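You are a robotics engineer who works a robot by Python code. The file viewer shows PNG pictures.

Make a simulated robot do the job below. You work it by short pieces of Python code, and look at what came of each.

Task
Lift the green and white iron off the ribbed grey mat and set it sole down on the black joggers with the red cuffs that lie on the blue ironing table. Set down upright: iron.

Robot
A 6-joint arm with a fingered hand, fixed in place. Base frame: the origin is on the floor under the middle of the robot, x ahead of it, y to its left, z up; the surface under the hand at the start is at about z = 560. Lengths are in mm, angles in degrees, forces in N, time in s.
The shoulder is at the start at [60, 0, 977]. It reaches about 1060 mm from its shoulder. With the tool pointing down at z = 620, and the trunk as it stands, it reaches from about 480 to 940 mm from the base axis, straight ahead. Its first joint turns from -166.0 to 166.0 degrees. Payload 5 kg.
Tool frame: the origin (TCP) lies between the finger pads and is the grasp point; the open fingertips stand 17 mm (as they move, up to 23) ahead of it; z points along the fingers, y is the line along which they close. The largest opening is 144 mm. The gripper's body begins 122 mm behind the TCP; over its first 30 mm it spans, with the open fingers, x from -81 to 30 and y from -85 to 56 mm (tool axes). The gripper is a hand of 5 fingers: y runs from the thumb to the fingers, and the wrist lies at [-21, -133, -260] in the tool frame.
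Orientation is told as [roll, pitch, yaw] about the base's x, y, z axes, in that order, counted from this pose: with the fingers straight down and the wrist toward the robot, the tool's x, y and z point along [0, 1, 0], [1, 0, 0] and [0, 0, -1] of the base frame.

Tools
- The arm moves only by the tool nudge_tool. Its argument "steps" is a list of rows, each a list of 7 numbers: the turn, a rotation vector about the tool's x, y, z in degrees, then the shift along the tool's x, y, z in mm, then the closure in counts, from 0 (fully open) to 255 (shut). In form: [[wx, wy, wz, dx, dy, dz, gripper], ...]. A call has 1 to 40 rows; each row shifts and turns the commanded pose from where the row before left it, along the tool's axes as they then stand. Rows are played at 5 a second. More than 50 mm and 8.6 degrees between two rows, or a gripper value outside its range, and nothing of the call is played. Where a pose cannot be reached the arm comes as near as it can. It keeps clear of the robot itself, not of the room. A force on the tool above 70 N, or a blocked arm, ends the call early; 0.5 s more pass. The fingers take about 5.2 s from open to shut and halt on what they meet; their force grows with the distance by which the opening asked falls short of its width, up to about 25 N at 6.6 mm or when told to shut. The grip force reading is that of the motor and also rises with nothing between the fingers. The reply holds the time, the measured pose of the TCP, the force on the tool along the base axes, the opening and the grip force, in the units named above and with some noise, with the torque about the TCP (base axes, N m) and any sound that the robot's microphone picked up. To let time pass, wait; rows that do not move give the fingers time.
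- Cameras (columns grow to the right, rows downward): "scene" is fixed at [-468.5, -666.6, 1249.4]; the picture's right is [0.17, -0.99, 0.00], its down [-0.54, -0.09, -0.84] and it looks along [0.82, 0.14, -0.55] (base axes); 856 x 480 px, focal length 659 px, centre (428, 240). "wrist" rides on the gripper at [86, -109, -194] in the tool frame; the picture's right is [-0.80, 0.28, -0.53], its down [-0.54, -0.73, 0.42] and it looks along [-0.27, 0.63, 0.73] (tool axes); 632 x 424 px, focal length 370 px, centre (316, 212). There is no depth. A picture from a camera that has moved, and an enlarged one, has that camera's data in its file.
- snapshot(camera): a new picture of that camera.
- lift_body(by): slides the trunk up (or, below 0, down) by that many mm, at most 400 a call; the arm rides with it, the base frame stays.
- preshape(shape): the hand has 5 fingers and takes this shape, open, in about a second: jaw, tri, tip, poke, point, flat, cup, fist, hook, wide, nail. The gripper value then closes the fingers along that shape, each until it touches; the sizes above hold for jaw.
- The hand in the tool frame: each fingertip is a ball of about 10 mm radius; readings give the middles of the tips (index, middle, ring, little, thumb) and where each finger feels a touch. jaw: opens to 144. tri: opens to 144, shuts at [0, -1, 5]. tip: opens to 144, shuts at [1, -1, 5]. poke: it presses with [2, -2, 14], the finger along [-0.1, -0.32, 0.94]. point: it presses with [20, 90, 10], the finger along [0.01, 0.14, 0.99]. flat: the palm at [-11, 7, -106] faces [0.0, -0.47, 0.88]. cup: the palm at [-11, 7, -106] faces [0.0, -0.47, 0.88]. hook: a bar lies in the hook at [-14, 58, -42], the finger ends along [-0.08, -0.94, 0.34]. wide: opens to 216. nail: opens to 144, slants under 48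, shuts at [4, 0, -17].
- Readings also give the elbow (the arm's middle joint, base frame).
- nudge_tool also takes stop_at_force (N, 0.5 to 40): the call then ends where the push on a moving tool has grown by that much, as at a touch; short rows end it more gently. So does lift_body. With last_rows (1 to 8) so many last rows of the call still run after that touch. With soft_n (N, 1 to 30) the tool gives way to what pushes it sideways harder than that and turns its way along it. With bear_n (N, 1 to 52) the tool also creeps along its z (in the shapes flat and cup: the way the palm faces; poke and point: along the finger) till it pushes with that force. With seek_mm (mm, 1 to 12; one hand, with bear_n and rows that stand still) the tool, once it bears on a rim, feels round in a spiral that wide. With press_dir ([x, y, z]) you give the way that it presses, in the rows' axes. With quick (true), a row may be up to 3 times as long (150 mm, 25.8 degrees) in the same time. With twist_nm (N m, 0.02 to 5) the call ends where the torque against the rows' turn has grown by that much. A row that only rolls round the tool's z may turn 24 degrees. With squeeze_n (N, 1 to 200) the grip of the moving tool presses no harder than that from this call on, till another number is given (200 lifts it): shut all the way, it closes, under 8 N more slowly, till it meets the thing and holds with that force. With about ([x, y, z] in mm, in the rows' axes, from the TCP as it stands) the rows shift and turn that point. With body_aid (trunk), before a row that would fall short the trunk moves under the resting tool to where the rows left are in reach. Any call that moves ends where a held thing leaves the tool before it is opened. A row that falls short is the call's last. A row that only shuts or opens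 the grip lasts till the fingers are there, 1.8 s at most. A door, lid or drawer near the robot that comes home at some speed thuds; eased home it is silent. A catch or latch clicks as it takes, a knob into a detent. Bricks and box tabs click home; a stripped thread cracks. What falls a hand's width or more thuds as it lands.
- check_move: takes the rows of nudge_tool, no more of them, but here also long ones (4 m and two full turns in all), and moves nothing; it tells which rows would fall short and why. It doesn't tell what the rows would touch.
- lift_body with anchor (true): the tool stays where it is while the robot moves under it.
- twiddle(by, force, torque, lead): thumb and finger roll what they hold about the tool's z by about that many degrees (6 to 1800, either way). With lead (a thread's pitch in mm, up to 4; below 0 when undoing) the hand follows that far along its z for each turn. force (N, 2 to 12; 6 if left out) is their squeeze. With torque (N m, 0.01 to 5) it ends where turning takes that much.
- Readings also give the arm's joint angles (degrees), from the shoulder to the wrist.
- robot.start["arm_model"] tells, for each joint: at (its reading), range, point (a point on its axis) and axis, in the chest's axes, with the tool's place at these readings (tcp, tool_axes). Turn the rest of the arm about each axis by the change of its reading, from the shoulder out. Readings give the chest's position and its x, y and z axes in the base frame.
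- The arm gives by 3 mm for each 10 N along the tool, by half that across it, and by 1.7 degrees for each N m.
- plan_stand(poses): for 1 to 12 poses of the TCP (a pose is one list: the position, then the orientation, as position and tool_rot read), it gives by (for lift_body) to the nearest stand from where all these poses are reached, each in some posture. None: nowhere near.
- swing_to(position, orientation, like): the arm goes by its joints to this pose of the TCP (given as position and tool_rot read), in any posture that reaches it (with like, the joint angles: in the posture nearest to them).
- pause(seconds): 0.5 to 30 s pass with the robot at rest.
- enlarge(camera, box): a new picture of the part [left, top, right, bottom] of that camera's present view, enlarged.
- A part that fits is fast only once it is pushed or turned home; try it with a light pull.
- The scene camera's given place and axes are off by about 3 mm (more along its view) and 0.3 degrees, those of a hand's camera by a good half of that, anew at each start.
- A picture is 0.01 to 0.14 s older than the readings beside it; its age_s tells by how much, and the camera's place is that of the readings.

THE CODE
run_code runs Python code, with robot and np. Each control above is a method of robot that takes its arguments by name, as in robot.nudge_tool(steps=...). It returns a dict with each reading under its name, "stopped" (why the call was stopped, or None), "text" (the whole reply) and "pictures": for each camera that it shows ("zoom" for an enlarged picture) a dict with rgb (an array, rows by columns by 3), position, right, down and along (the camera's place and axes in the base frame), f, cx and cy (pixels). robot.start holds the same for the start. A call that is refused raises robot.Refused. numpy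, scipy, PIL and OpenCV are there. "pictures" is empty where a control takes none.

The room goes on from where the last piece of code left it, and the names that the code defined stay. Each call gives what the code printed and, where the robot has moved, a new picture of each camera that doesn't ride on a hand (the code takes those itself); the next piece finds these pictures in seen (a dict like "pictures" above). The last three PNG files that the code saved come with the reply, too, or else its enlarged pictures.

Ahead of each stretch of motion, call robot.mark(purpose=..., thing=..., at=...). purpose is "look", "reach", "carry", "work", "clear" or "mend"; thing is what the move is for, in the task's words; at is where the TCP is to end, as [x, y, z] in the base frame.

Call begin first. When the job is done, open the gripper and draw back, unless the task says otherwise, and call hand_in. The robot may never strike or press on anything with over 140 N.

Request:
begin()

```text
The code runs in /workdir/runs/start0.
time: 0.0
position: [448.9, -430.3, 821.2]
tool_rot: [0.0, 0.1, 0.0]
force: [0.3, -1.0, 0.2]
moment: [0.0, 0.01, 0.01]
gripper_width: 143.8
grip_force: 0.1
shape: jaw
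fingertips: [[9.2, 80.9, 4.9], [-16.3, 82.3, 5.2], [-38.4, 83.6, -0.4], [-61.0, 80.0, -25.7], [-0.1, -82.3, 2.5]]
joint angles: [60.4, 21.1, 0.0, 105.2, 34.4, 52.0, -106.8]
elbow: [143.1, -143.1, 1294.0]
trunk travel left (down, up): [-386.0, 204.0]
chest position: [-0.5, -0.9, 976.1]
chest axes: [[1.0, 0.0002, -0.0005], [-0.0002, 1.0, 0.0009], [0.0005, -0.0009, 1.0]]
at 0 s; pictures: scene
```

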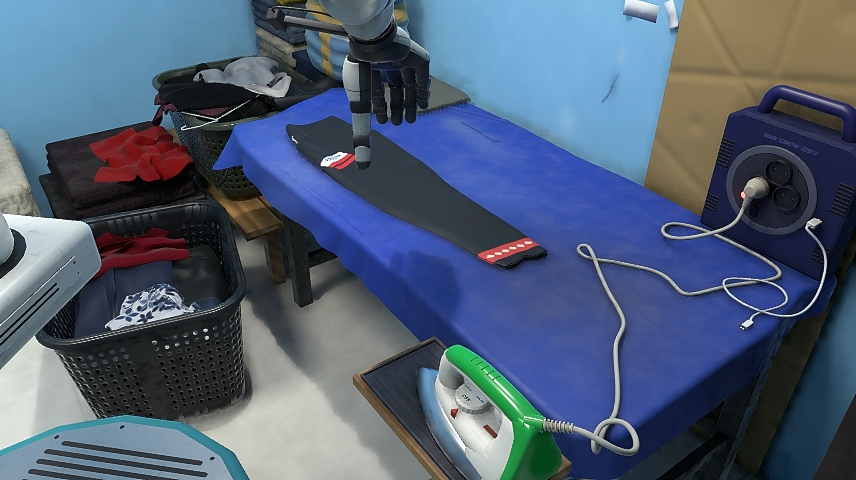

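```python
print({k:v for k,v in robot.start.items() if k not in('pictures',)})
from PIL import Image
s=robot.snapshot(camera='scene')['pictures']['scene']
print({k:v for k,v in s.items() if k!='rgb'})
w=robot.snapshot(camera='wrist')['pictures']['wrist']
print({k:v for k,v in w.items() if k!='rgb'})
Image.fromarray(w['rgb']).save('w0.png')
z=robot.enlarge(camera='scene',box=[340,310,660,480])['pictures']['zoom']
print({k:v for k,v in z.items() if k!='rgb'})
Image.fromarray(z['rgb']).save('z0.png')
z1=robot.enlarge(camera='scene',box=[260,90,600,290])['pictures']['zoom']
Image.fromarray(z1['rgb']).save('z1.png')
```

```text
{'stopped': None, 'text': 'time: 0.0\nposition: [448.9, -430.3, 821.2]\ntool_rot: [0.0, 0.1, 0.0]\nforce: [0.3, -1.0, 0.2]\nmoment: [0.0, 0.01, 0.01]\ngripper_width: 143.8\ngrip_force: 0.1\nshape: jaw\nfingertips: [[9.2, 80.9, 4.9], [-16.3, 82.3, 5.2], [-38.4, 83.6, -0.4], [-61.0, 80.0, -25.7], [-0.1, -82.3, 2.5]]\njoint angles: [60.4, 21.1, 0.0, 105.2, 34.4, 52.0, -106.8]\nelbow: [143.1, -143.1, 1294.0]\ntrunk travel left (down, up): [-386.0, 204.0]\nchest position: [-0.5, -0.9, 976.1]\nchest axes: [[1.0, 0.0002, -0.0005], [-0.0002, 1.0, 0.0009], [0.0005, -0.0009, 1.0]]', 'time': 0.0, 'position': [448.9, -430.3, 821.2], 'tool_rot': [0.0, 0.1, 0.0], 'force': [0.3, -1.0, 0.2], 'moment': [0.0, 0.01, 0.01], 'gripper_width': 143.8, 'grip_force': 0.1, 'shape': 'jaw', 'fingertips': [[9.2, 80.9, 4.9], [-16.3, 82.3, 5.2], [-38.4, 83.6, -0.4], [-61.0, 80.0, -25.7], [-0.1, -82.3, 2.5]], 'joint angles': [60.4, 21.1, 0.0, 105.2, 34.4, 52.0, -106.8], 'elbow': [143.1, -143.1, 1294.0], 'trunk travel left (down, up)': [-386.0, 204.0], 'chest position': [-0.5, -0.9, 976.1], 'chest axes': [[1.0, 0.0002, -0.0005], [-0.0002, 1.0, 0.0009], [0.0005, -0.0009, 1.0]], 'arm_model':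 {'at': [60.44, 21.06, 0.0, 105.21, 34.44, 51.98, -106.79], 'range': [[-164.0, 164.0], [-84.0, 118.0], [0.0, 0.0], [2.0, 147.0], [-164.0, 164.0], [-164.0, 164.0], [-172.0, 172.0]], 'point': [[59.6, 0.7, -171.4], [59.5, 0.9, 0.3], [78.3, -32.2, 99.3], [140.1, -141.2, 316.5], [203.8, -253.4, 270.5], [314.9, -449.2, 105.7], [357.0, -449.3, 49.8]], 'axis': [[0.0005, -0.0009, -1.0], [0.8698, 0.4934, 0.0], [0.0, 0.0, 0.0], [0.8698, 0.4934, 0.0], [0.3981, -0.7019, -0.5907], [0.963, -0.2503, 0.0997], [0.6018, -0.001, -0.7987]], 'slides': [False, False, False, False, False, False, False], 'tcp': [448.2, -428.2, -154.5], 'tool_axes': [[0.0002, 1.0, -0.0011], [1.0, -0.0002, -0.0001], [-0.0001, -0.0011, -1.0]]}}
{'position': array([-468.5, -666.6, 1249.4]), 'right': array([ 0.1669, -0.986 ,  0.    ]), 'down': array([-0.5407, -0.0915, -0.8362]), 'along': array([ 0.8245,  0.1395, -0.5484]), 'f': 659.4, 'cx': 428.0, 'cy': 240.0, 'age_s': 0.08}
{'position': array([ 341.1, -343.2, 1014.5]), 'right': array([ 0.2852, -0.7965,  0.5331]), 'down': array([-0.7269, -0.5423, -0.4213]), 'along': array([ 0.6246, -0.2674, -0.7337]), 'f': 369.9, 'cx': 316.0, 'cy': 212.0, 'age_s': 0.045}
{'position': array([-468.5, -666.6, 1249.4]), 'right': array([ 0.1669, -0.986 ,  0.    ]), 'down': array([-0.5407, -0.0915, -0.8362]), 'along': array([ 0.8245,  0.1395, -0.5484]), 'f': 1763.9, 'cx': 235.4, 'cy': -162.0, 'age_s': 0.08}
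at 0 s; pictures: w0.png, z0.png, z1.png
```

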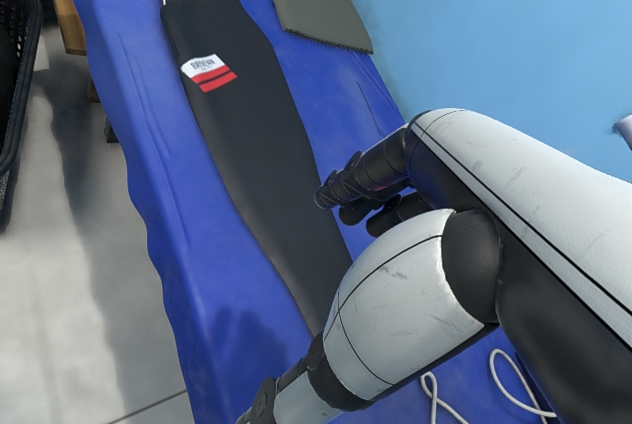

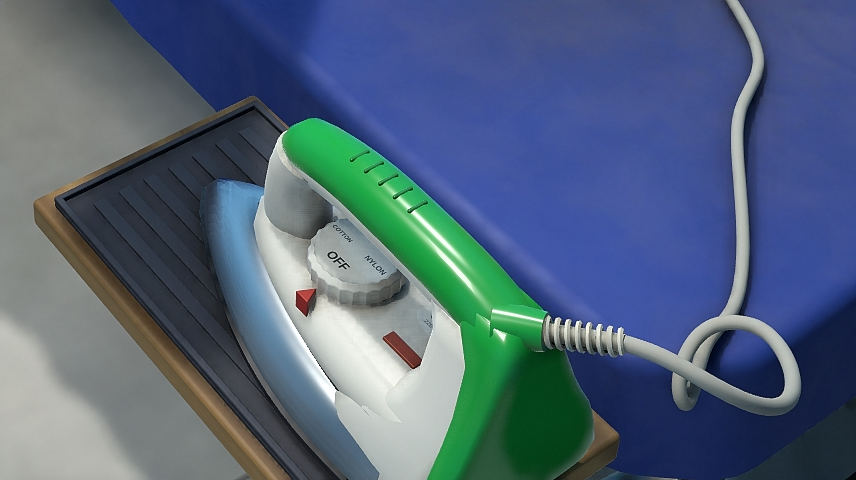

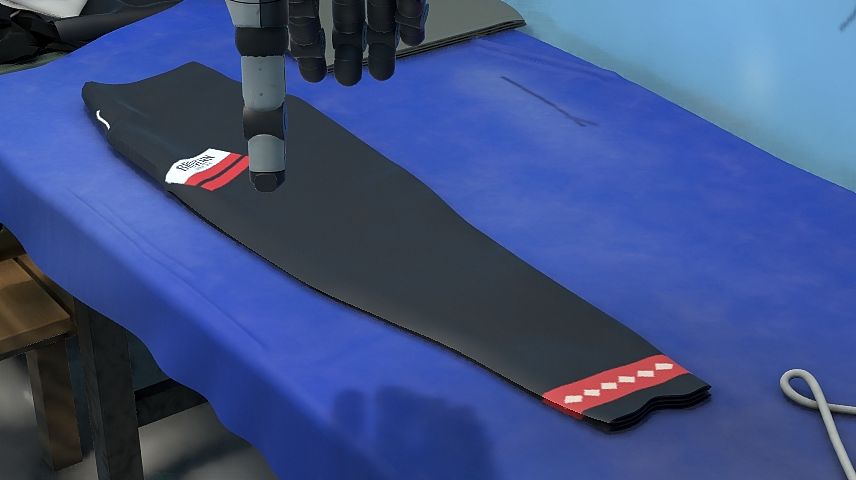

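```python
def ray(c,u,v):
    d=np.array(c['along'])+np.array(c['right'])*(u-c['cx'])/c['f']+np.array(c['down'])*(v-c['cy'])/c['f']
    return np.array(c['position'],float),d/np.linalg.norm(d)
def onz(c,u,v,z):
    p,d=ray(c,u,v); return p+d*(z-p[2])/d[2]
def proj(c,P):
    q=np.array(P,float)-c['position']
    return np.array([c['cx']+c['f']*(q@c['right'])/(q@c['along']),c['cy']+c['f']*(q@c['down'])/(q@c['along'])])
def tri(obs):
    A=np.zeros((3,3));b=np.zeros(3)
    for c,u,v in obs:
        p,d=ray(c,u,v);M=np.eye(3)-np.outer(d,d);A+=M;b+=M@p
    P=np.linalg.solve(A,b)
    return P,[np.round(proj(c,P)-[u,v],1) for c,u,v in obs]
np.set_printoptions(precision=1,suppress=True)
s0,w0,z0=s,w,z
print(tri([(z1,165,181),(w,181,67)]))
print(tri([(z1,211,149),(w,215,54)]))
print(tri([(z1,212,190),(w,204,92)]))
for n,uv in dict(waistL=(84,84),waistR=(195,62),l1=(110,147),l2=(168,195),l3=(303,283),l4=(440,345),cuffL=(545,402),endL=(610,428),endR=(711,390),cuffR=(662,354),r1=(470,224),r2=(420,180),r3=(297,97)).items():
    print(n,onz(z1,*uv,565))
for zz in (450,500,520,560,600):
    print(zz,[onz(z0,*uv,zz) for uv in [(35,203),(254,96),(619,436),(215,185),(55,198)]])
zs=[robot.enlarge(camera='scene',box=b)['pictures']['zoom'] for b in ([405,335,585,480],[540,170,856,470])]
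for i,q in enumerate(zs): Image.fromarray(q['rgb']).save(f'z{i+2}.png'); print({k:v for k,v in q.items() if k in('f','cx','cy')},q['rgb'].shape)
```

```text
(array([ 800.7, -207.9,  578.7]), [array([ 0.8, -0.2]), array([-0.5, -0.1])])
(array([ 878. , -229.3,  576.5]), [array([ 0.1, -0. ]), array([-0.,  0.])])
(array([ 781.7, -258.2,  582.9]), [array([-0.1,  0.1]), array([0.1, 0. ])])
waistL [1032.8  -43.   565. ]
waistR [1111.  -143.3  565. ]
l1 [ 888.6 -121.8  565. ]
l2 [ 798.7 -209.5  565. ]
l3 [ 661.3 -371.6  565. ]
l4 [ 584.3 -502.1  565. ]
cuffL [ 518.6 -593.2  565. ]
endL [ 493.1 -644.1  565. ]
endR [ 555.9 -717.   565. ]
cuffR [ 600.6 -677.8  565. ]
r1 [ 789.5 -496.8  565. ]
r2 [ 868.7 -437.3  565. ]
r3 [1037.7 -276.6  565. ]
450 [array([ 300.1, -408.9,  450. ]), array([ 422. , -528.7,  450. ]), array([ 182.5, -768.4,  450. ]), array([ 334.6, -517.6,  450. ]), array([ 306.5, -420.2,  450. ])]
500 [array([ 252., -425.,  500.]), array([ 366.3, -537.3,  500. ]), array([ 141.8, -762. ,  500. ]), array([ 284.4, -526.9,  500. ]), array([ 258. , -435.6,  500. ])]
520 [array([ 232.8, -431.4,  520. ]), array([ 344.1, -540.8,  520. ]), array([ 125.5, -759.5,  520. ]), array([ 264.3, -530.6,  520. ]), array([ 238.6, -441.7,  520. ])]
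560 [array([ 194.4, -444.3,  560. ]), array([ 299.5, -547.7,  560. ]), array([  92.9, -754.4,  560. ]), array([ 224.1, -538.1,  560. ]), array([ 199.8, -454.1,  560. ])]
600 [array([ 155.9, -457.2,  600. ]), array([ 254.9, -554.6,  600. ]), array([  60.4, -749.3,  600. ]), array([ 183.9, -545.5,  600. ]), array([ 161. , -466.4,  600. ])]
{'f': 2182.8, 'cx': 206.2, 'cy': -314.5} (480, 856, 3)
{'f': 1055.0, 'cx': 171.2, 'cy': 112.0} (480, 856, 3)
at 0 s; pictures: z2.png, z3.png
```

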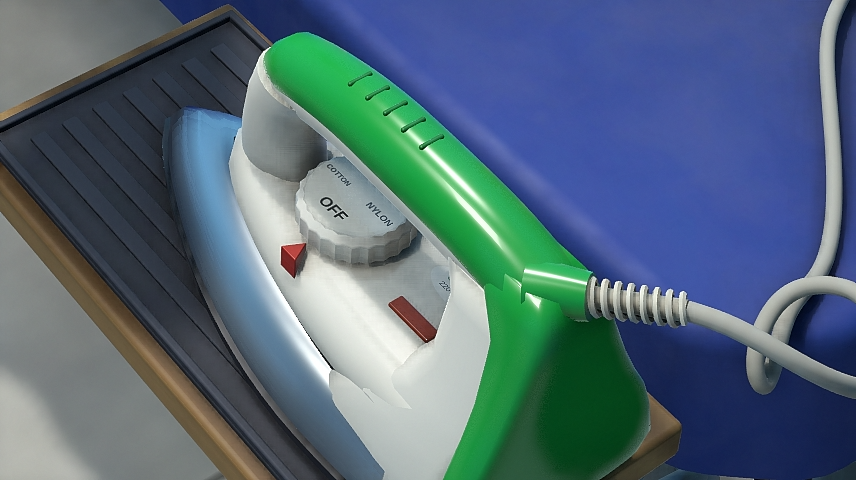

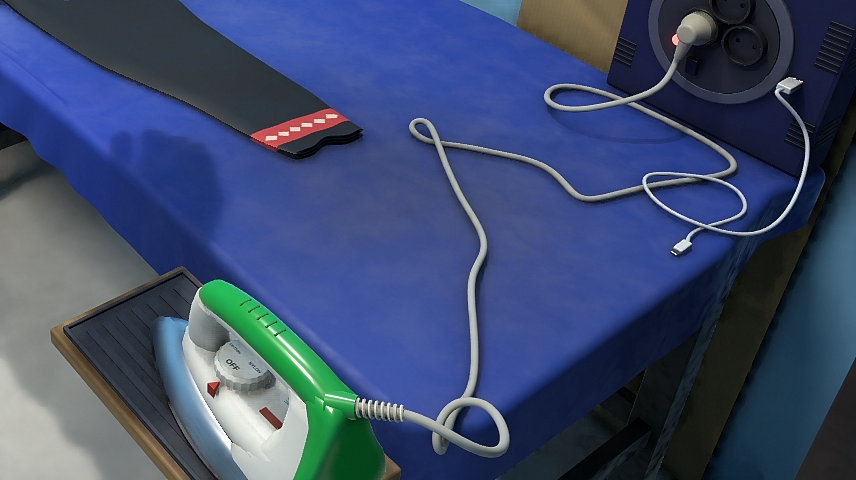

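```python
from scipy.spatial.transform import Rotation as Rot, Slerp
z2,z3=zs
R0=np.array([[0,1,0],[1,0,0],[0,0,-1.]]).T
def RR(rpy): return Rot.from_euler('xyz',rpy,degrees=True).as_matrix()@R0
def rows_from(P,R,poses,grips):
    rows=[]
    for (p,r),g in zip(poses,grips):
        d=R.T@(np.array(p)-P); wv=Rot.from_matrix(R.T@r).as_rotvec(degrees=True)
        rows.append([*map(float,wv),*map(float,d),int(g)]);P,R=np.array(p,float),r
    return rows
def line(P,R,P1,R1,n,ease=True):
    sl=Slerp([0,1],Rot.from_matrix([R,R1]));out=[]
    for i in range(1,n+1):
        t=i/n
        if ease:t=t*t*(3-2*t)
        out.append((P+(np.array(P1)-P)*t,sl(t).as_matrix()))
    return out
def show(r): print(r['text'])
for zz in (620,650,680,710,740):
    print(zz,[onz(z2,*uv,zz) for uv in [(290,42),(364,72),(435,137),(520,250)]])
Pc=np.array(robot.start['position']);Rc=RR([0,0,0])
T=np.array([140,-635,805.]);RT=RR([0,0,-42])
ps=line(Pc,Rc,T,RT,13);rows=rows_from(Pc,Rc,ps,[0]*13)
print(robot.check_move(steps=rows)['text'])
print(robot.plan_stand(poses=[[140,-635,805,0,0,-42],[130,-650,660,0,0,-42],[720,-400,680,0,0,-38],[720,-400,760,0,0,-38]])['text'])
```

```text
620 [array([ 213.9, -586.9,  620. ]), array([ 201. , -619.6,  620. ]), array([ 168.6, -651.6,  620. ]), array([ 114.8, -687.9,  620. ])]
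650 [array([ 181.3, -590.7,  650. ]), array([ 169.1, -621.8,  650. ]), array([ 138.2, -652.3,  650. ]), array([  87. , -686.9,  650. ])]
680 [array([ 148.8, -594.5,  680. ]), array([ 137.2, -624.1,  680. ]), array([ 107.8, -653. ,  680. ]), array([  59.2, -685.9,  680. ])]
710 [array([ 116.3, -598.3,  710. ]), array([ 105.3, -626.3,  710. ]), array([  77.5, -653.7,  710. ]), array([  31.4, -684.9,  710. ])]
740 [array([  83.8, -602.1,  740. ]), array([  73.3, -628.6,  740. ]), array([  47.1, -654.4,  740. ]), array([   3.6, -683.9,  740. ])]
every row is in reach
fingertips at the last pose, as now bent (base frame): [[206.0, -681.0, 800.0], [190.0, -700.0, 799.0], [175.0, -718.0, 805.0], [158.0, -732.0, 831.0], [78.0, -578.0, 802.0]]
by: 0.0
at 0 s; pictures: scene
```

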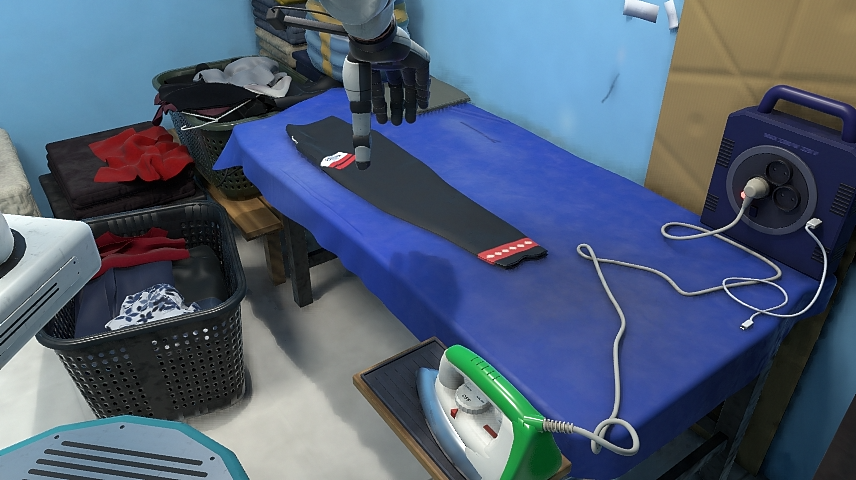

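```python
T=np.array([125,-645,800.]);RT=RR([0,0,-43])
ps=line(Pc,Rc,T,RT,13);rows=rows_from(Pc,Rc,ps,[0]*13)
robot.mark(purpose='reach',thing='green and white iron',at=T.tolist())
r=robot.nudge_tool(steps=rows);show(r);Pc,Rc=T,RT
w1=robot.snapshot(camera='wrist')['pictures']['wrist']
Image.fromarray(w1['rgb']).resize((1264,848),Image.LANCZOS).save('w1.png')
print({k:np.array(v).tolist() for k,v in w1.items() if k!='rgb'})
```

```text
time: 3.8
position: [123.3, -644.3, 800.3]
tool_rot: [0.0, 0.1, -43.0]
force: [0.0, -1.1, 0.4]
moment: [-0.02, -0.01, 0.03]
gripper_width: 143.8
grip_force: 0.2
shape: jaw
fingertips: [[9.2, 80.9, 4.9], [-16.3, 82.3, 5.2], [-38.4, 83.6, -0.4], [-61.0, 80.0, -25.7], [-0.1, -82.3, 2.5]]
joint angles: [94.8, 29.9, 0.0, 95.1, 34.7, 46.9, -96.9]
elbow: [40.4, -208.9, 1265.2]
joints allow a turn about the tool's z of: [30.0, -70.0]
trunk travel left (down, up): [-386.0, 204.0]
chest position: [0.6, -1.1, 977.3]
chest axes: [[1.0, 0.0, 0.0005], [0.0, 1.0, 0.0014], [-0.0005, -0.0014, 1.0]]
{'position': [101.9, -507.6, 993.6], 'right': [-0.336, -0.776, 0.5336], 'down': [-0.9011, 0.0998, -0.4222], 'along': [0.2743, -0.6227, -0.7328], 'f': 369.9, 'cx': 316.0, 'cy': 212.0, 'age_s': 0.039}
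at 4 s; pictures: scene, w1.png
```

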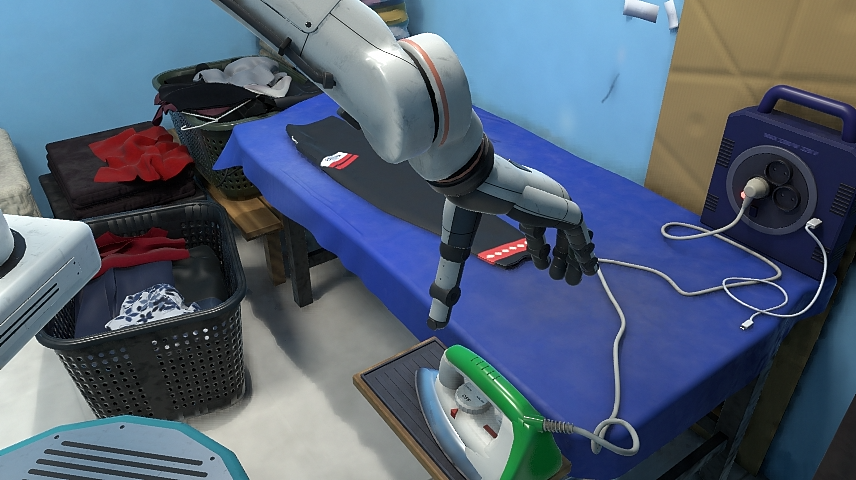

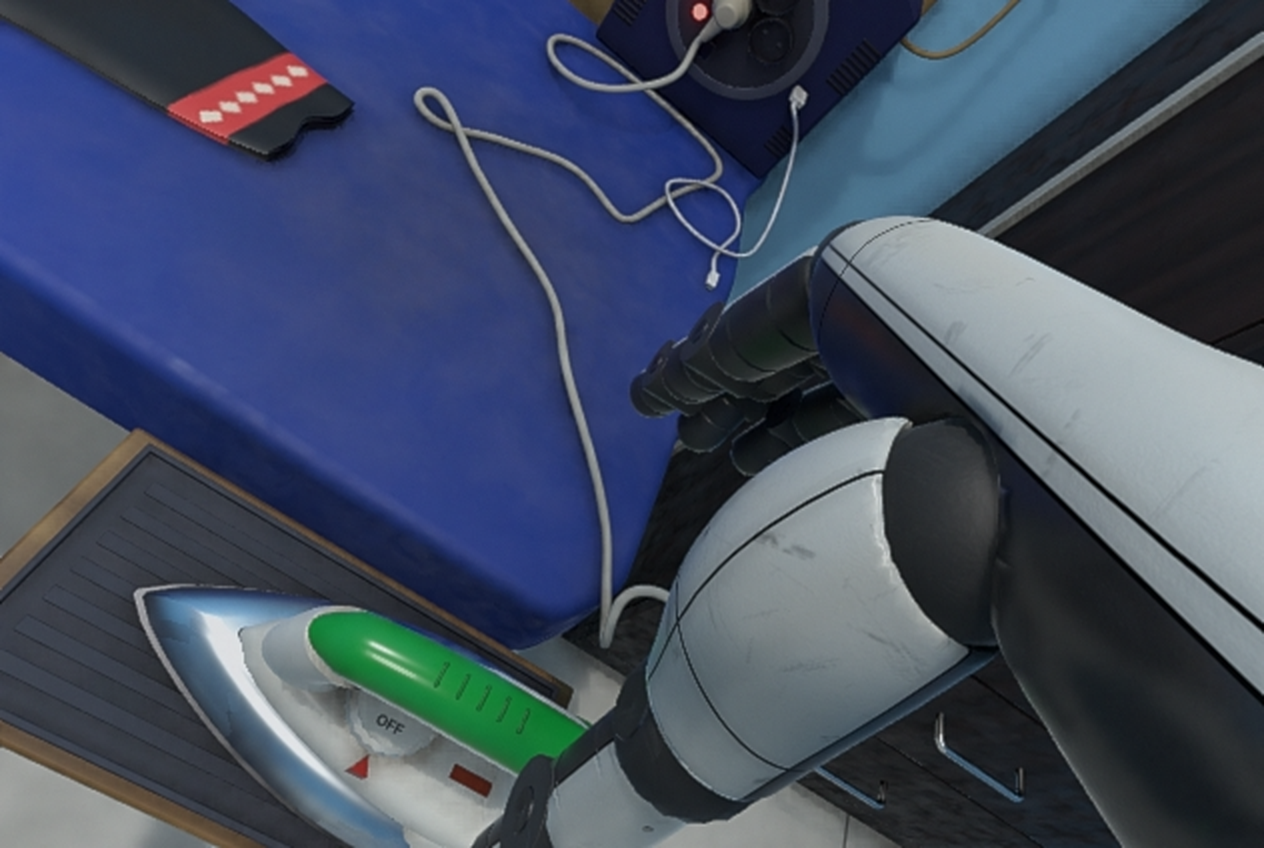

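```python
wz=robot.enlarge(camera='wrist',box=[130,284,340,424])['pictures']['zoom']
wz2=robot.enlarge(camera='wrist',box=[0,200,334,424])['pictures']['zoom']
sz=robot.enlarge(camera='scene',box=[425,340,568,420])['pictures']['zoom']
for n,q in dict(wz=wz,wz2=wz2,sz=sz).items():
    Image.fromarray(q['rgb']).save(n+'.png');print(n,q['rgb'].shape,q['f'],q['cx'],q['cy'])
```

```text
wz (424, 632, 3) 1113.2 559.8 -214.0
wz2 (424, 632, 3) 699.9 597.9 22.9
sz (480, 856, 3) 3947.1 18.0 -598.0
at 4 s; pictures: wz.png, wz2.png, sz.png
```

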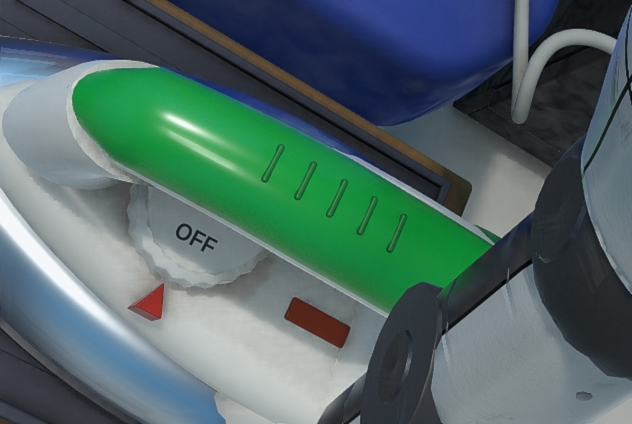

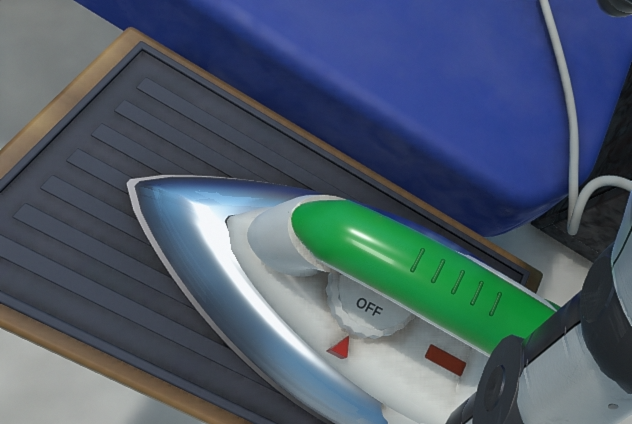

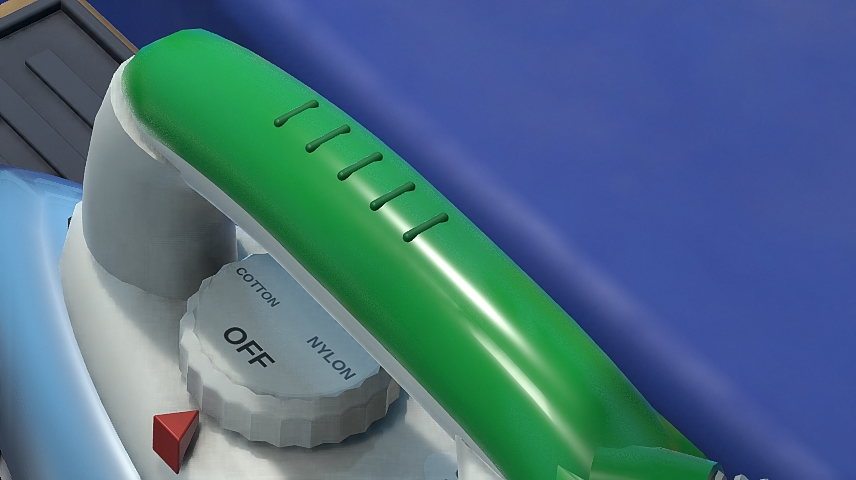

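```python
pts={
'g1L':[(sz,278,123),(wz,265,179)],'g1R':[(sz,315,104),(wz,281,147)],
'g3L':[(sz,341,176),(wz,329,214)],'g3R':[(sz,379,156),(wz,345,182)],
'g5L':[(sz,407,237),(wz,391,249)],'g5R':[(sz,445,217),(wz,404,216)],
'OFF':[(sz,249,347),(wz,196,238)],
'tri':[(sz,198,411),(wz,163,284)],
'lamp':[(z2,414,317),(wz,318,322)],
'matfar':[(z0,254,99),(wz2,141,42)],
'woodfar':[(z0,253,95),(wz2,130,27)],
'woodrear':[(z0,619,436),(wz2,542,273)],
'nose':[(z2,170,118),(wz2,128,181)],
'cuffA':[(z1,573,399),(w1,105,58)],'cuffB':[(z1,665,367),(w1,148,35.5)],
'cordloop':[(z3,420,121),(w1,213,45.5)],
'usb':[(z3,680,248),(w1,356,139.5)],
'led':[(z3,676,40),(w1,350,5.5)],
}
PP={}
for k,o in pts.items():
    PP[k],e=tri(o);print(k,PP[k],e)
g1=(PP['g1L']+PP['g1R'])/2;g5=(PP['g5L']+PP['g5R'])/2
print(g1,g5,np.degrees(np.arctan2(*(g1-g5)[[1,0]])),np.degrees(np.arctan2(*(PP['nose']-g5)[[1,0]])))
```

```text
g1L [ 115.4 -620.3  693.3] [array([-2.3,  1.1]), array([ 1.9, -1.4])]
g1R [ 122.  -626.9  693.2] [array([-3. ,  1.6]), array([ 2.3, -1.8])]
g3L [ 101.4 -634.2  694.4] [array([-2.7,  1.4]), array([ 2. , -1.6])]
g3R [ 107.8 -641.   694.6] [array([-3.2,  1.7]), array([ 2.3, -1.9])]
g5L [  87.1 -648.5  694.2] [array([-2.7,  1.4]), array([ 1.9, -1.6])]
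g5R [  93.9 -655.2  693.9] [array([-3.3,  1.8]), array([ 2.2, -1.9])]
OFF [ 108.2 -617.   636.5] [array([-2.6,  1.1]), array([ 2. , -1.4])]
tri [  99.1 -607.9  625.6] [array([-2.3,  0.8]), array([ 1.7, -1.2])]
lamp [  71.8 -650.8  624.5] [array([-1.8,  0.8]), array([ 2. , -1.6])]
matfar [ 281.9 -550.8  573.7] [array([ 0.8, -0.3]), array([-0.7,  0.4])]
woodfar [ 295.9 -547.9  564.1] [array([ 0.6, -0.2]), array([-0.5,  0.3])]
woodrear [  92.4 -753.9  560.2] [array([-0.9,  0.6]), array([ 0.7, -0.5])]
nose [ 206.8 -536.   574.4] [array([-0.9,  0.2]), array([ 1.1, -0.5])]
cuffA [ 508.5 -614.7  577.1] [array([ 0.1, -0. ]), array([ 0., -0.])]
cuffB [ 567.2 -680.4  574.2] [array([-0.4,  0.6]), array([ 0.3, -0.4])]
cordloop [ 567.2 -779.3  578.8] [array([-0.3,  0.7]), array([ 0.3, -0.5])]
usb [  398.8 -1027.8   568.7] [array([ 0.3, -0.5]), array([-0.2,  0.2])]
led [  643.9 -1051.9   668.5] [array([0. , 0.2]), array([ 0. , -0.1])]
[ 118.7 -623.6  693.3] [  90.5 -651.9  694.1] 45.13577666151346 44.911179044049184
at 4 s; pictures: none, as the robot has not moved
```

```python
ax=np.array([np.cos(np.radians(45)),np.sin(np.radians(45)),0]);lat=np.array([ax[1],-ax[0],0])
G=(g1+g5)/2
def loc(P): q=P-G; return np.array([q@ax,q@lat,P[2]])
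def onlat(c,u,v,l=0):
    p,d=ray(c,u,v);t=(l-(p-G)@lat)/(d@lat);return loc(p+t*d)
print('nose',loc(PP['nose']),'OFF',loc(PP['OFF']),'lamp',loc(PP['lamp']),'tri',loc(PP['tri']))
for n,uv,l in [('cordexit',(592,296),0),('strainend',(688,310),0),('cordbase',(524,285),0),('open rear top',(450,260),-13),('open rear bot',(436,340),-18),('front green',(275,50),0)]:
    print(n,onlat(z2,*uv,l))
# silhouettes of handle: tangent lines in (lat,z)
for n,c,uv in [('s top',sz,(400,156)),('s bottom',sz,(300,286)),('s seam',sz,(305,270)),('w far',wz,(352,158)),('w near',wz,(300,271)),('w seam',wz,(302,267))]:
    p,d=ray(c,*uv); print(n,[onlat(c,*uv,l) for l in (-16,-12,0,12,16)])
print('sole edge',[loc(onz(wz2,*uv,574)) for uv in [(128,181),(160,255),(225,340),(290,395),(330,422),(200,175),(280,180)]])
print('heel',[onlat(z2,648,420,l) for l in (40,50,58)])
import cv2
def ortho(c,zz,x0,x1,y0,y1):
    X,Y=np.meshgrid(np.arange(x1,x0,-1.),np.arange(y1,y0,-1.),indexing='ij')
    q=np.stack([X,Y,np.full_like(X,zz)],-1)-c['position'];a=q@c['along']
    return cv2.remap(c['rgb'],(c['cx']+c['f']*(q@c['right'])/a).astype('f4'),(c['cy']+c['f']*(q@c['down'])/a).astype('f4'),cv2.INTER_CUBIC)
o=ortho(s0,575,0,1200,-1200,100).copy()
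for x in range(0,1200,100): cv2.line(o,(0,1200-x),(1300,1200-x),(255,255,0),1);cv2.putText(o,str(x),(2,1198-x),0,.5,(255,255,255),1)
for y in range(-1200,100,100): cv2.line(o,(100-y,0),(100-y,1200),(255,255,0),1);cv2.putText(o,str(y),(102-y,14),0,.5,(255,255,255),1)
Image.fromarray(o).save('o.png')
```

```text
nose [144.1   0.3 574.4] OFF [ 17.1 -12.1 636.5] lamp [-32.5 -14.  624.5] tri [ 17.2 -25.  625.6]
cordexit [-101.7   -0.   691.5]
strainend [-139.9   -0.   720.8]
cordbase [-71.6  -0.  668.9]
open rear top [-48.2 -13.  668.4]
open rear bot [-49.8 -18.  632.2]
front green [ 70.1   0.  670. ]
s top [array([-29.2, -16. , 729.7]), array([-24.9, -12. , 724.1]), array([-12.1,   0. , 707.2]), array([  0.8,  12. , 690.3]), array([  5.1,  16. , 684.6])]
s bottom [array([ -3.1, -16. , 673.9]), array([  1.5, -12. , 667.6]), array([ 15.2,   0. , 648.9]), array([ 29. ,  12. , 630.2]), array([ 33.5,  16. , 623.9])]
s seam [array([ -4.4, -16. , 679.3]), array([  0.2, -12. , 673.1]), array([ 13.9,  -0. , 654.6]), array([ 27.6,  12. , 636.1]), array([ 32.2,  16. , 629.9])]
w far [array([ 23.8, -16. , 770.3]), array([ 20.4, -12. , 758.8]), array([ 10.2,  -0. , 724.4]), array([ -0.,  12., 690.]), array([ -3.4,  16. , 678.5])]
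w near [array([ -5.2, -16. , 673.2]), array([-10.1, -12. , 656.8]), array([-24.8,  -0. , 607.5]), array([-39.4,  12. , 558.1]), array([-44.3,  16. , 541.7])]
w seam [array([ -3.9, -16. , 677.9]), array([ -8.7, -12. , 661.7]), array([-23.2,  -0. , 613. ]), array([-37.6,  12. , 564.4]), array([-42.4,  16. , 548.2])]
sole edge [array([144.4,  -0. , 574. ]), array([110.1, -22.7, 574. ]), array([ 60.9, -42.6, 574. ]), array([ 19.1, -51.3, 574. ]), array([ -5.6, -54.2, 574. ]), array([118.9,  19. , 574. ]), array([ 83.6,  37.1, 574. ])]
heel [array([-101.5,   40. ,  599.6]), array([-93.8,  50. , 584.3]), array([-87.7,  58. , 572. ])]
at 4 s; pictures: o.png
```

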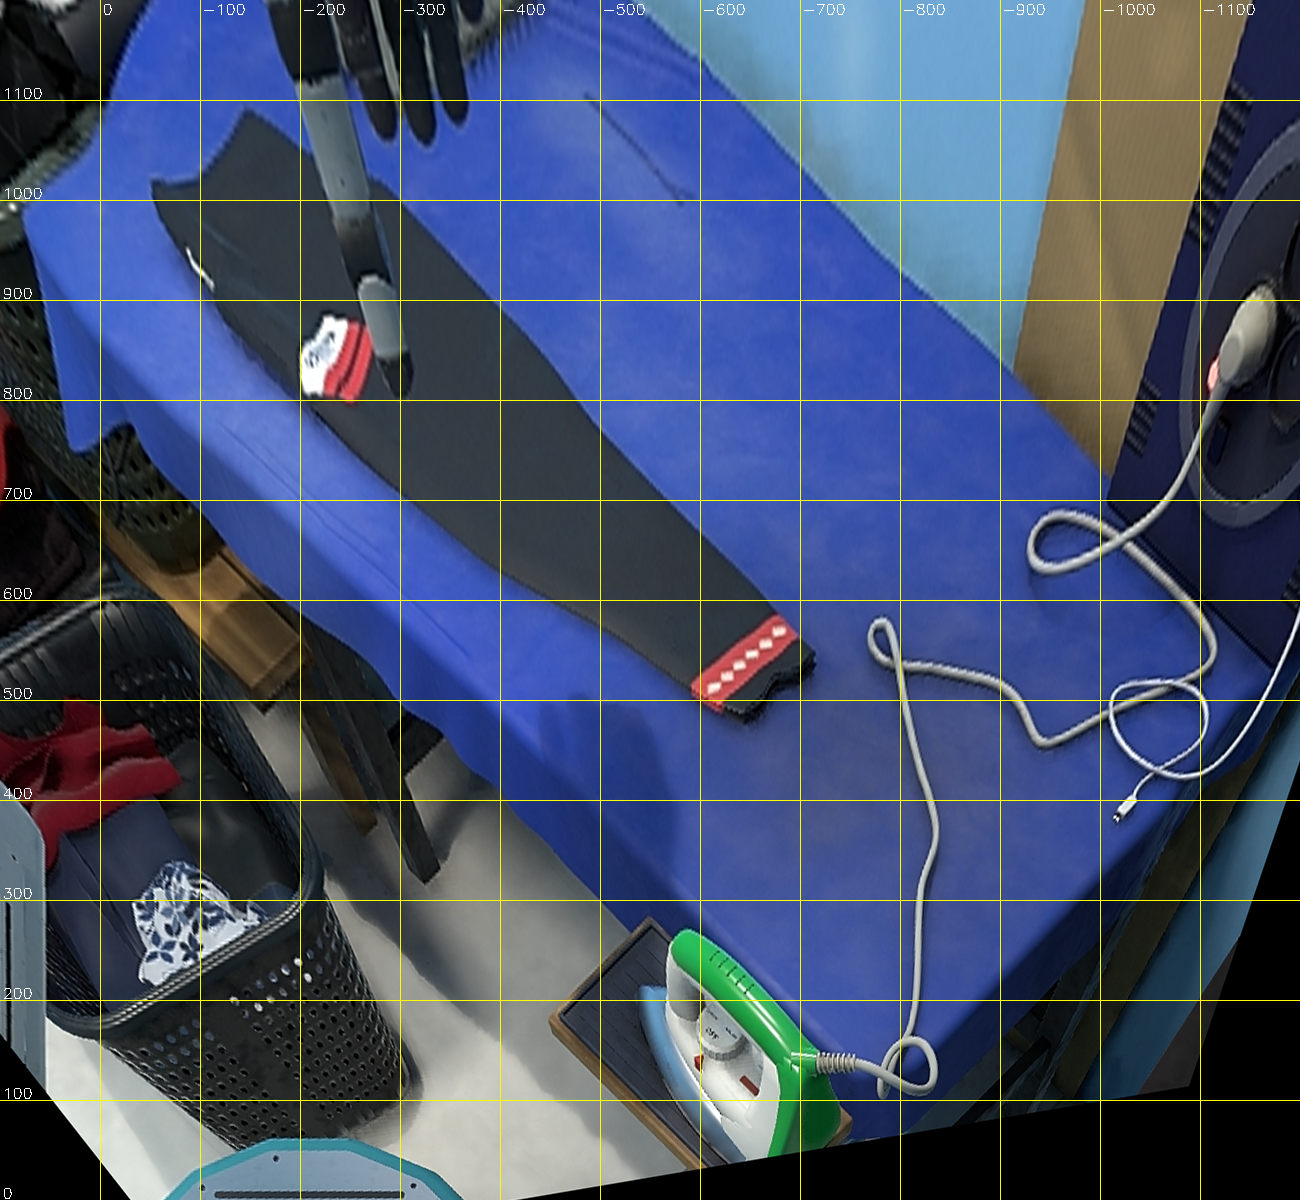

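```python
Pc=np.array([123.7,-644.3,800.2])
T=G+5*ax;T[2]=675;RT=RR([0,0,-45])
n=10
ps=line(Pc,Rc,T,RT,n);rows=rows_from(Pc,Rc,ps,np.linspace(11,110,n))
robot.mark(purpose='reach',thing='green and white iron',at=T.tolist())
r=robot.nudge_tool(steps=rows);show(r);Pc,Rc=T,RT
w2=robot.snapshot(camera='wrist')['pictures']['wrist']
Image.fromarray(w2['rgb']).resize((1264,848),Image.LANCZOS).save('w2.png')
q=robot.enlarge(camera='scene',box=[350,290,690,480])['pictures']['zoom'];Image.fromarray(q['rgb']).save('q.png')
```

```text
time: 6.2
position: [107.8, -633.8, 674.0]
tool_rot: [-0.2, 0.3, -45.1]
force: [0.1, 0.2, -0.1]
moment: [-0.01, 0.0, 0.0]
gripper_width: 81.0
grip_force: 0.1
shape: jaw
fingertips: [[8.7, 51.2, 5.3], [-14.6, 51.8, 6.9], [-38.3, 51.4, 0.2], [-59.9, 55.2, -18.2], [-0.5, -49.3, 4.3]]
joint angles: [96.1, 40.3, 0.0, 98.8, 53.4, 36.5, -113.1]
elbow: [31.9, -253.5, 1218.4]
joints allow a turn about the tool's z of: [30.0, -80.0]
trunk travel left (down, up): [-386.0, 204.0]
chest position: [0.6, -1.1, 977.4]
chest axes: [[1.0, 0.0, 0.0005], [0.0, 1.0, 0.0015], [-0.0005, -0.0015, 1.0]]
at 6 s; pictures: scene, w2.png, q.png
```

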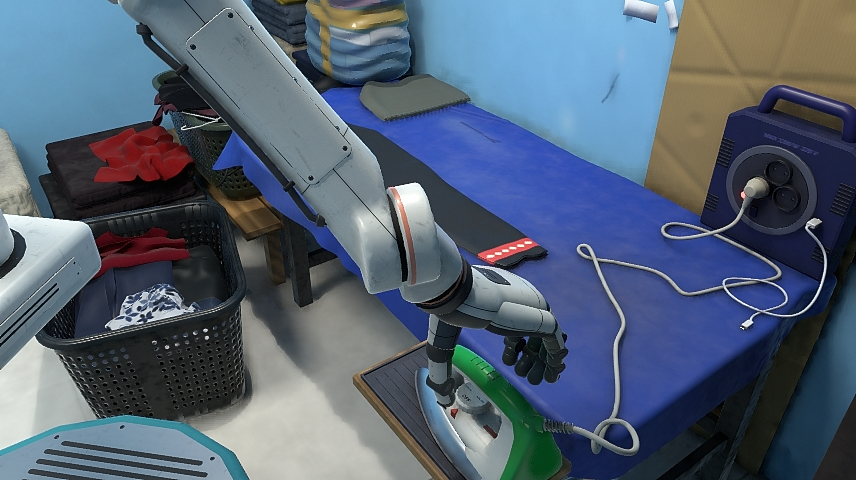

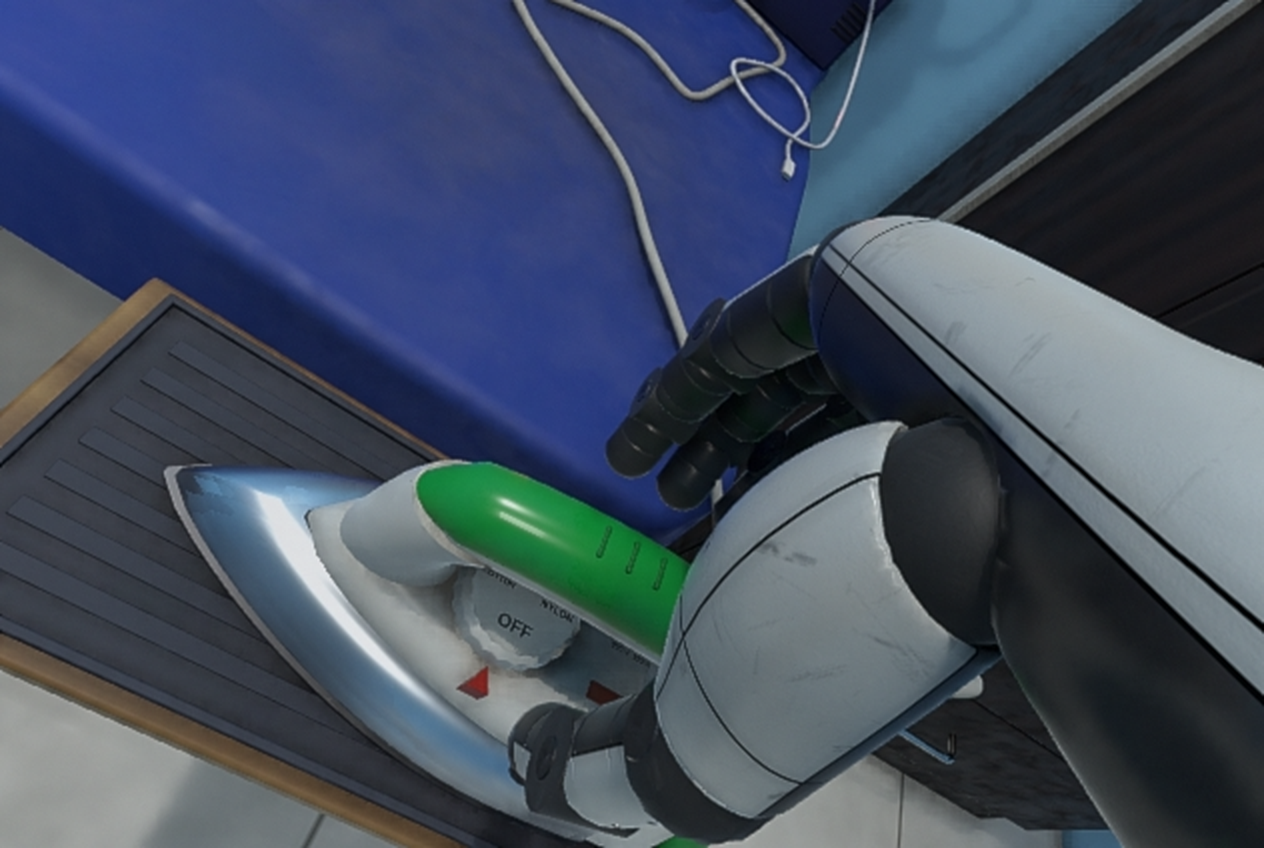

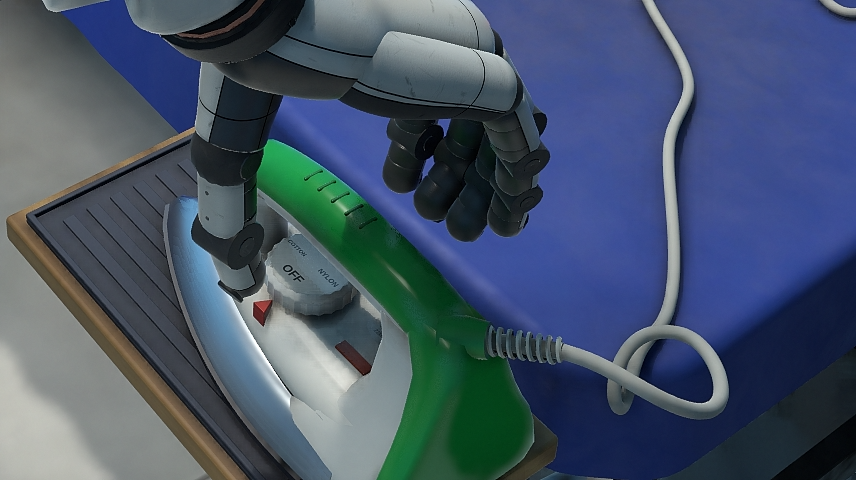

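```python
r=robot.nudge_tool(steps=[[0,0,0,0,0,0,255]]*2);show(r)
w3=robot.snapshot(camera='wrist')['pictures']['wrist']
Image.fromarray(w3['rgb']).resize((1264,848),Image.LANCZOS).save('w3.png')
q=robot.enlarge(camera='scene',box=[350,290,690,480])['pictures']['zoom'];Image.fromarray(q['rgb']).save('q.png')
```

```text
time: 9.2
position: [108.1, -634.1, 673.8]
tool_rot: [0.0, 0.1, -44.8]
force: [2.1, -0.9, -0.8]
mean force: [0.57, -0.69, 0.28]
moment: [-0.06, -0.05, 0.14]
gripper_width: 23.1
grip_force: 24.4
shape: jaw
fingertips: [[9.5, 22.6, 6.3], [-15.6, 22.1, 5.9], [-39.2, 21.9, 0.7], [-60.2, 16.9, -17.7], [-0.1, -24.3, 4.1]]
touch: [[9.3, 15.1, 5.3], [-15.0, 15.5, 4.0], [-40.0, 14.9, 0.6], -, [-0.5, -15.6, 3.3]]
joint angles: [96.2, 40.3, 0.0, 98.7, 53.5, 36.7, -113.5]
elbow: [31.9, -253.5, 1218.4]
joints allow a turn about the tool's z of: [30.0, -80.0]
trunk travel left (down, up): [-386.0, 204.0]
chest position: [0.7, -1.3, 977.3]
chest axes: [[1.0, 0.0, 0.0004], [0.0, 1.0, 0.0016], [-0.0004, -0.0016, 1.0]]
at 9 s; pictures: scene, w3.png, q.png
```

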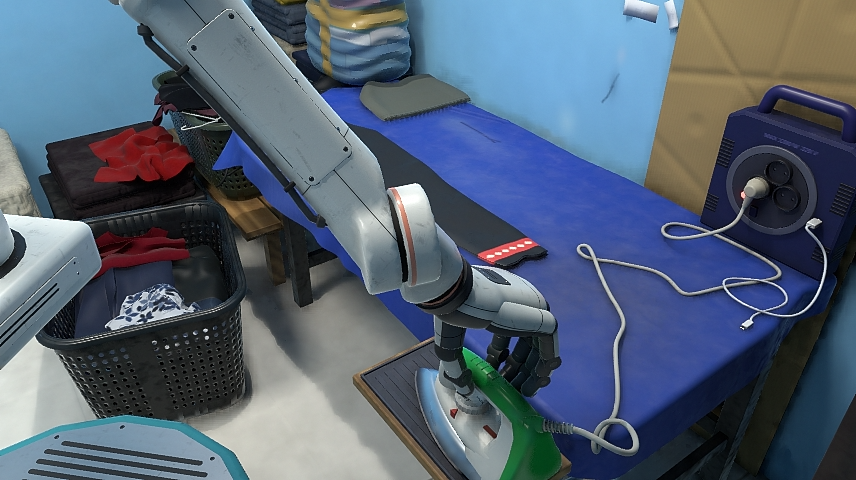

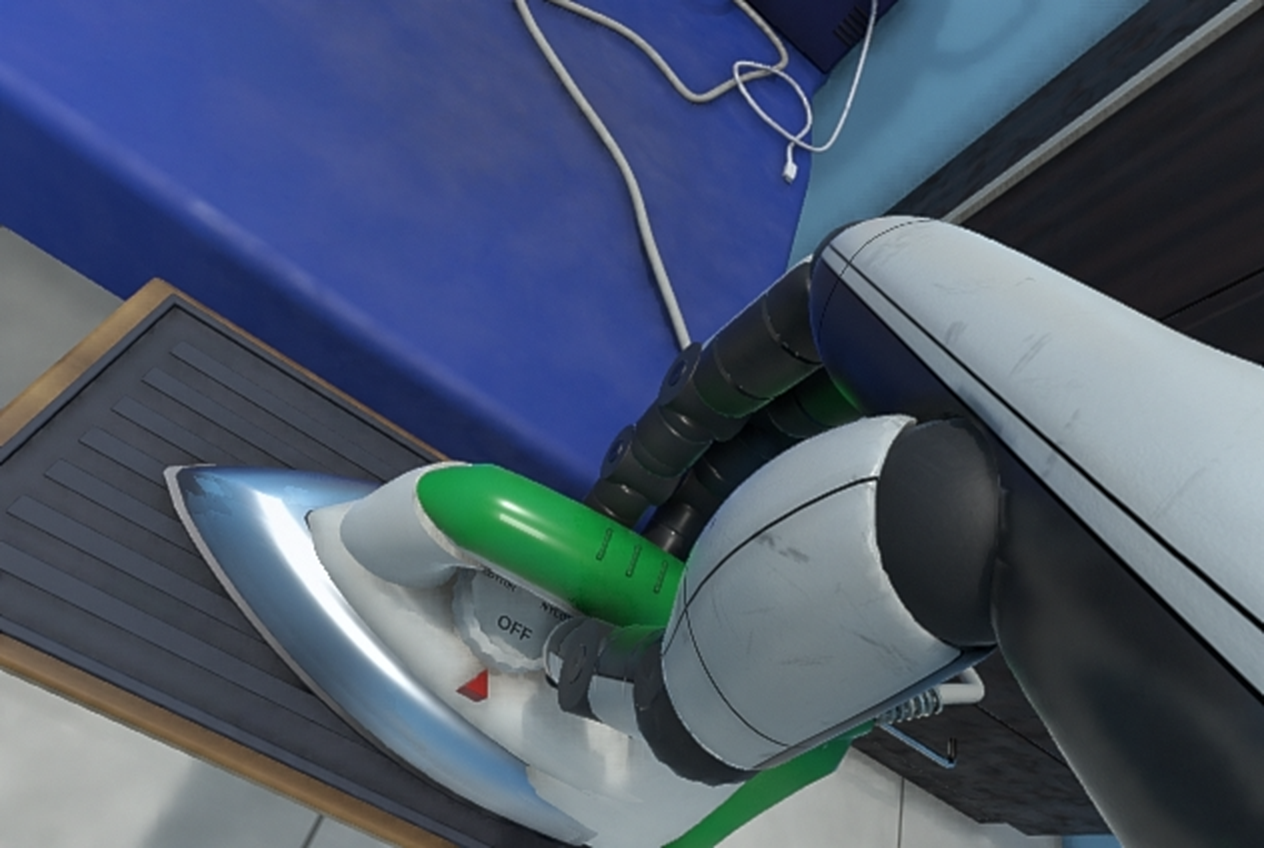

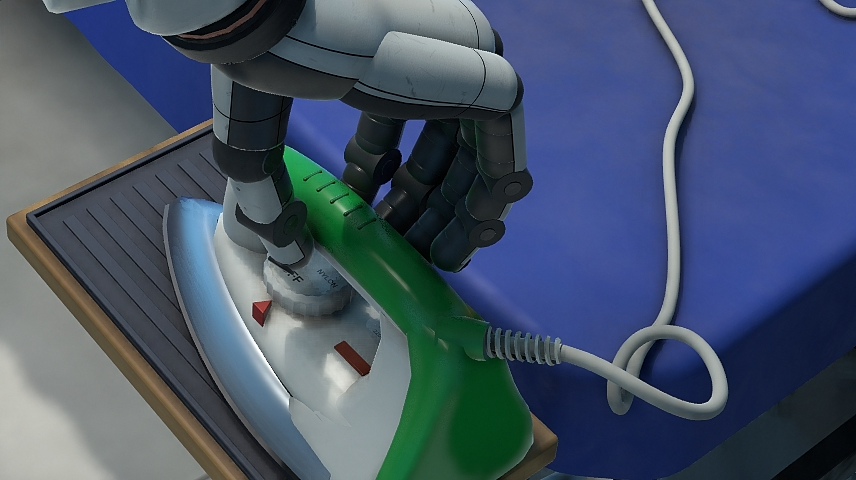

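```python
T=Pc+[0,0,45]
ps=line(Pc,Rc,T,Rc,7);rows=rows_from(Pc,Rc,ps,[255]*7)
robot.mark(purpose='carry',thing='green and white iron',at=[712,-428,678])
r=robot.nudge_tool(steps=rows);show(r);Pc=T
w4=robot.snapshot(camera='wrist')['pictures']['wrist']
Image.fromarray(w4['rgb']).resize((1264,848),Image.LANCZOS).save('w4.png')
q=robot.enlarge(camera='scene',box=[350,290,690,480])['pictures']['zoom'];Image.fromarray(q['rgb']).save('q.png')
```

```text
time: 10.9
position: [110.4, -633.9, 720.0]
tool_rot: [0.0, 0.3, -44.9]
force: [0.2, -0.3, -7.7]
moment: [0.06, -0.01, 0.03]
gripper_width: 22.6
grip_force: 25.0
shape: jaw
fingertips: [[8.2, 22.0, 6.4], [-15.6, 22.1, 5.9], [-39.2, 21.9, 0.7], [-60.2, 16.9, -17.7], [0.2, -23.7, 3.7]]
touch: [[9.8, 14.7, 4.7], [-15.0, 13.1, 3.9], [-38.3, 13.8, 0.1], -, [1.0, -16.1, 3.7]]
joint angles: [96.0, 35.4, 0.0, 99.2, 46.6, 39.2, -106.5]
elbow: [37.5, -235.7, 1241.0]
joints allow a turn about the tool's z of: [30.0, -80.0]
trunk travel left (down, up): [-386.0, 204.0]
chest position: [0.7, -1.4, 977.3]
chest axes: [[1.0, 0.0, 0.0004], [0.0, 1.0, 0.0018], [-0.0004, -0.0018, 1.0]]
at 11 s; pictures: scene, w4.png, q.png
```

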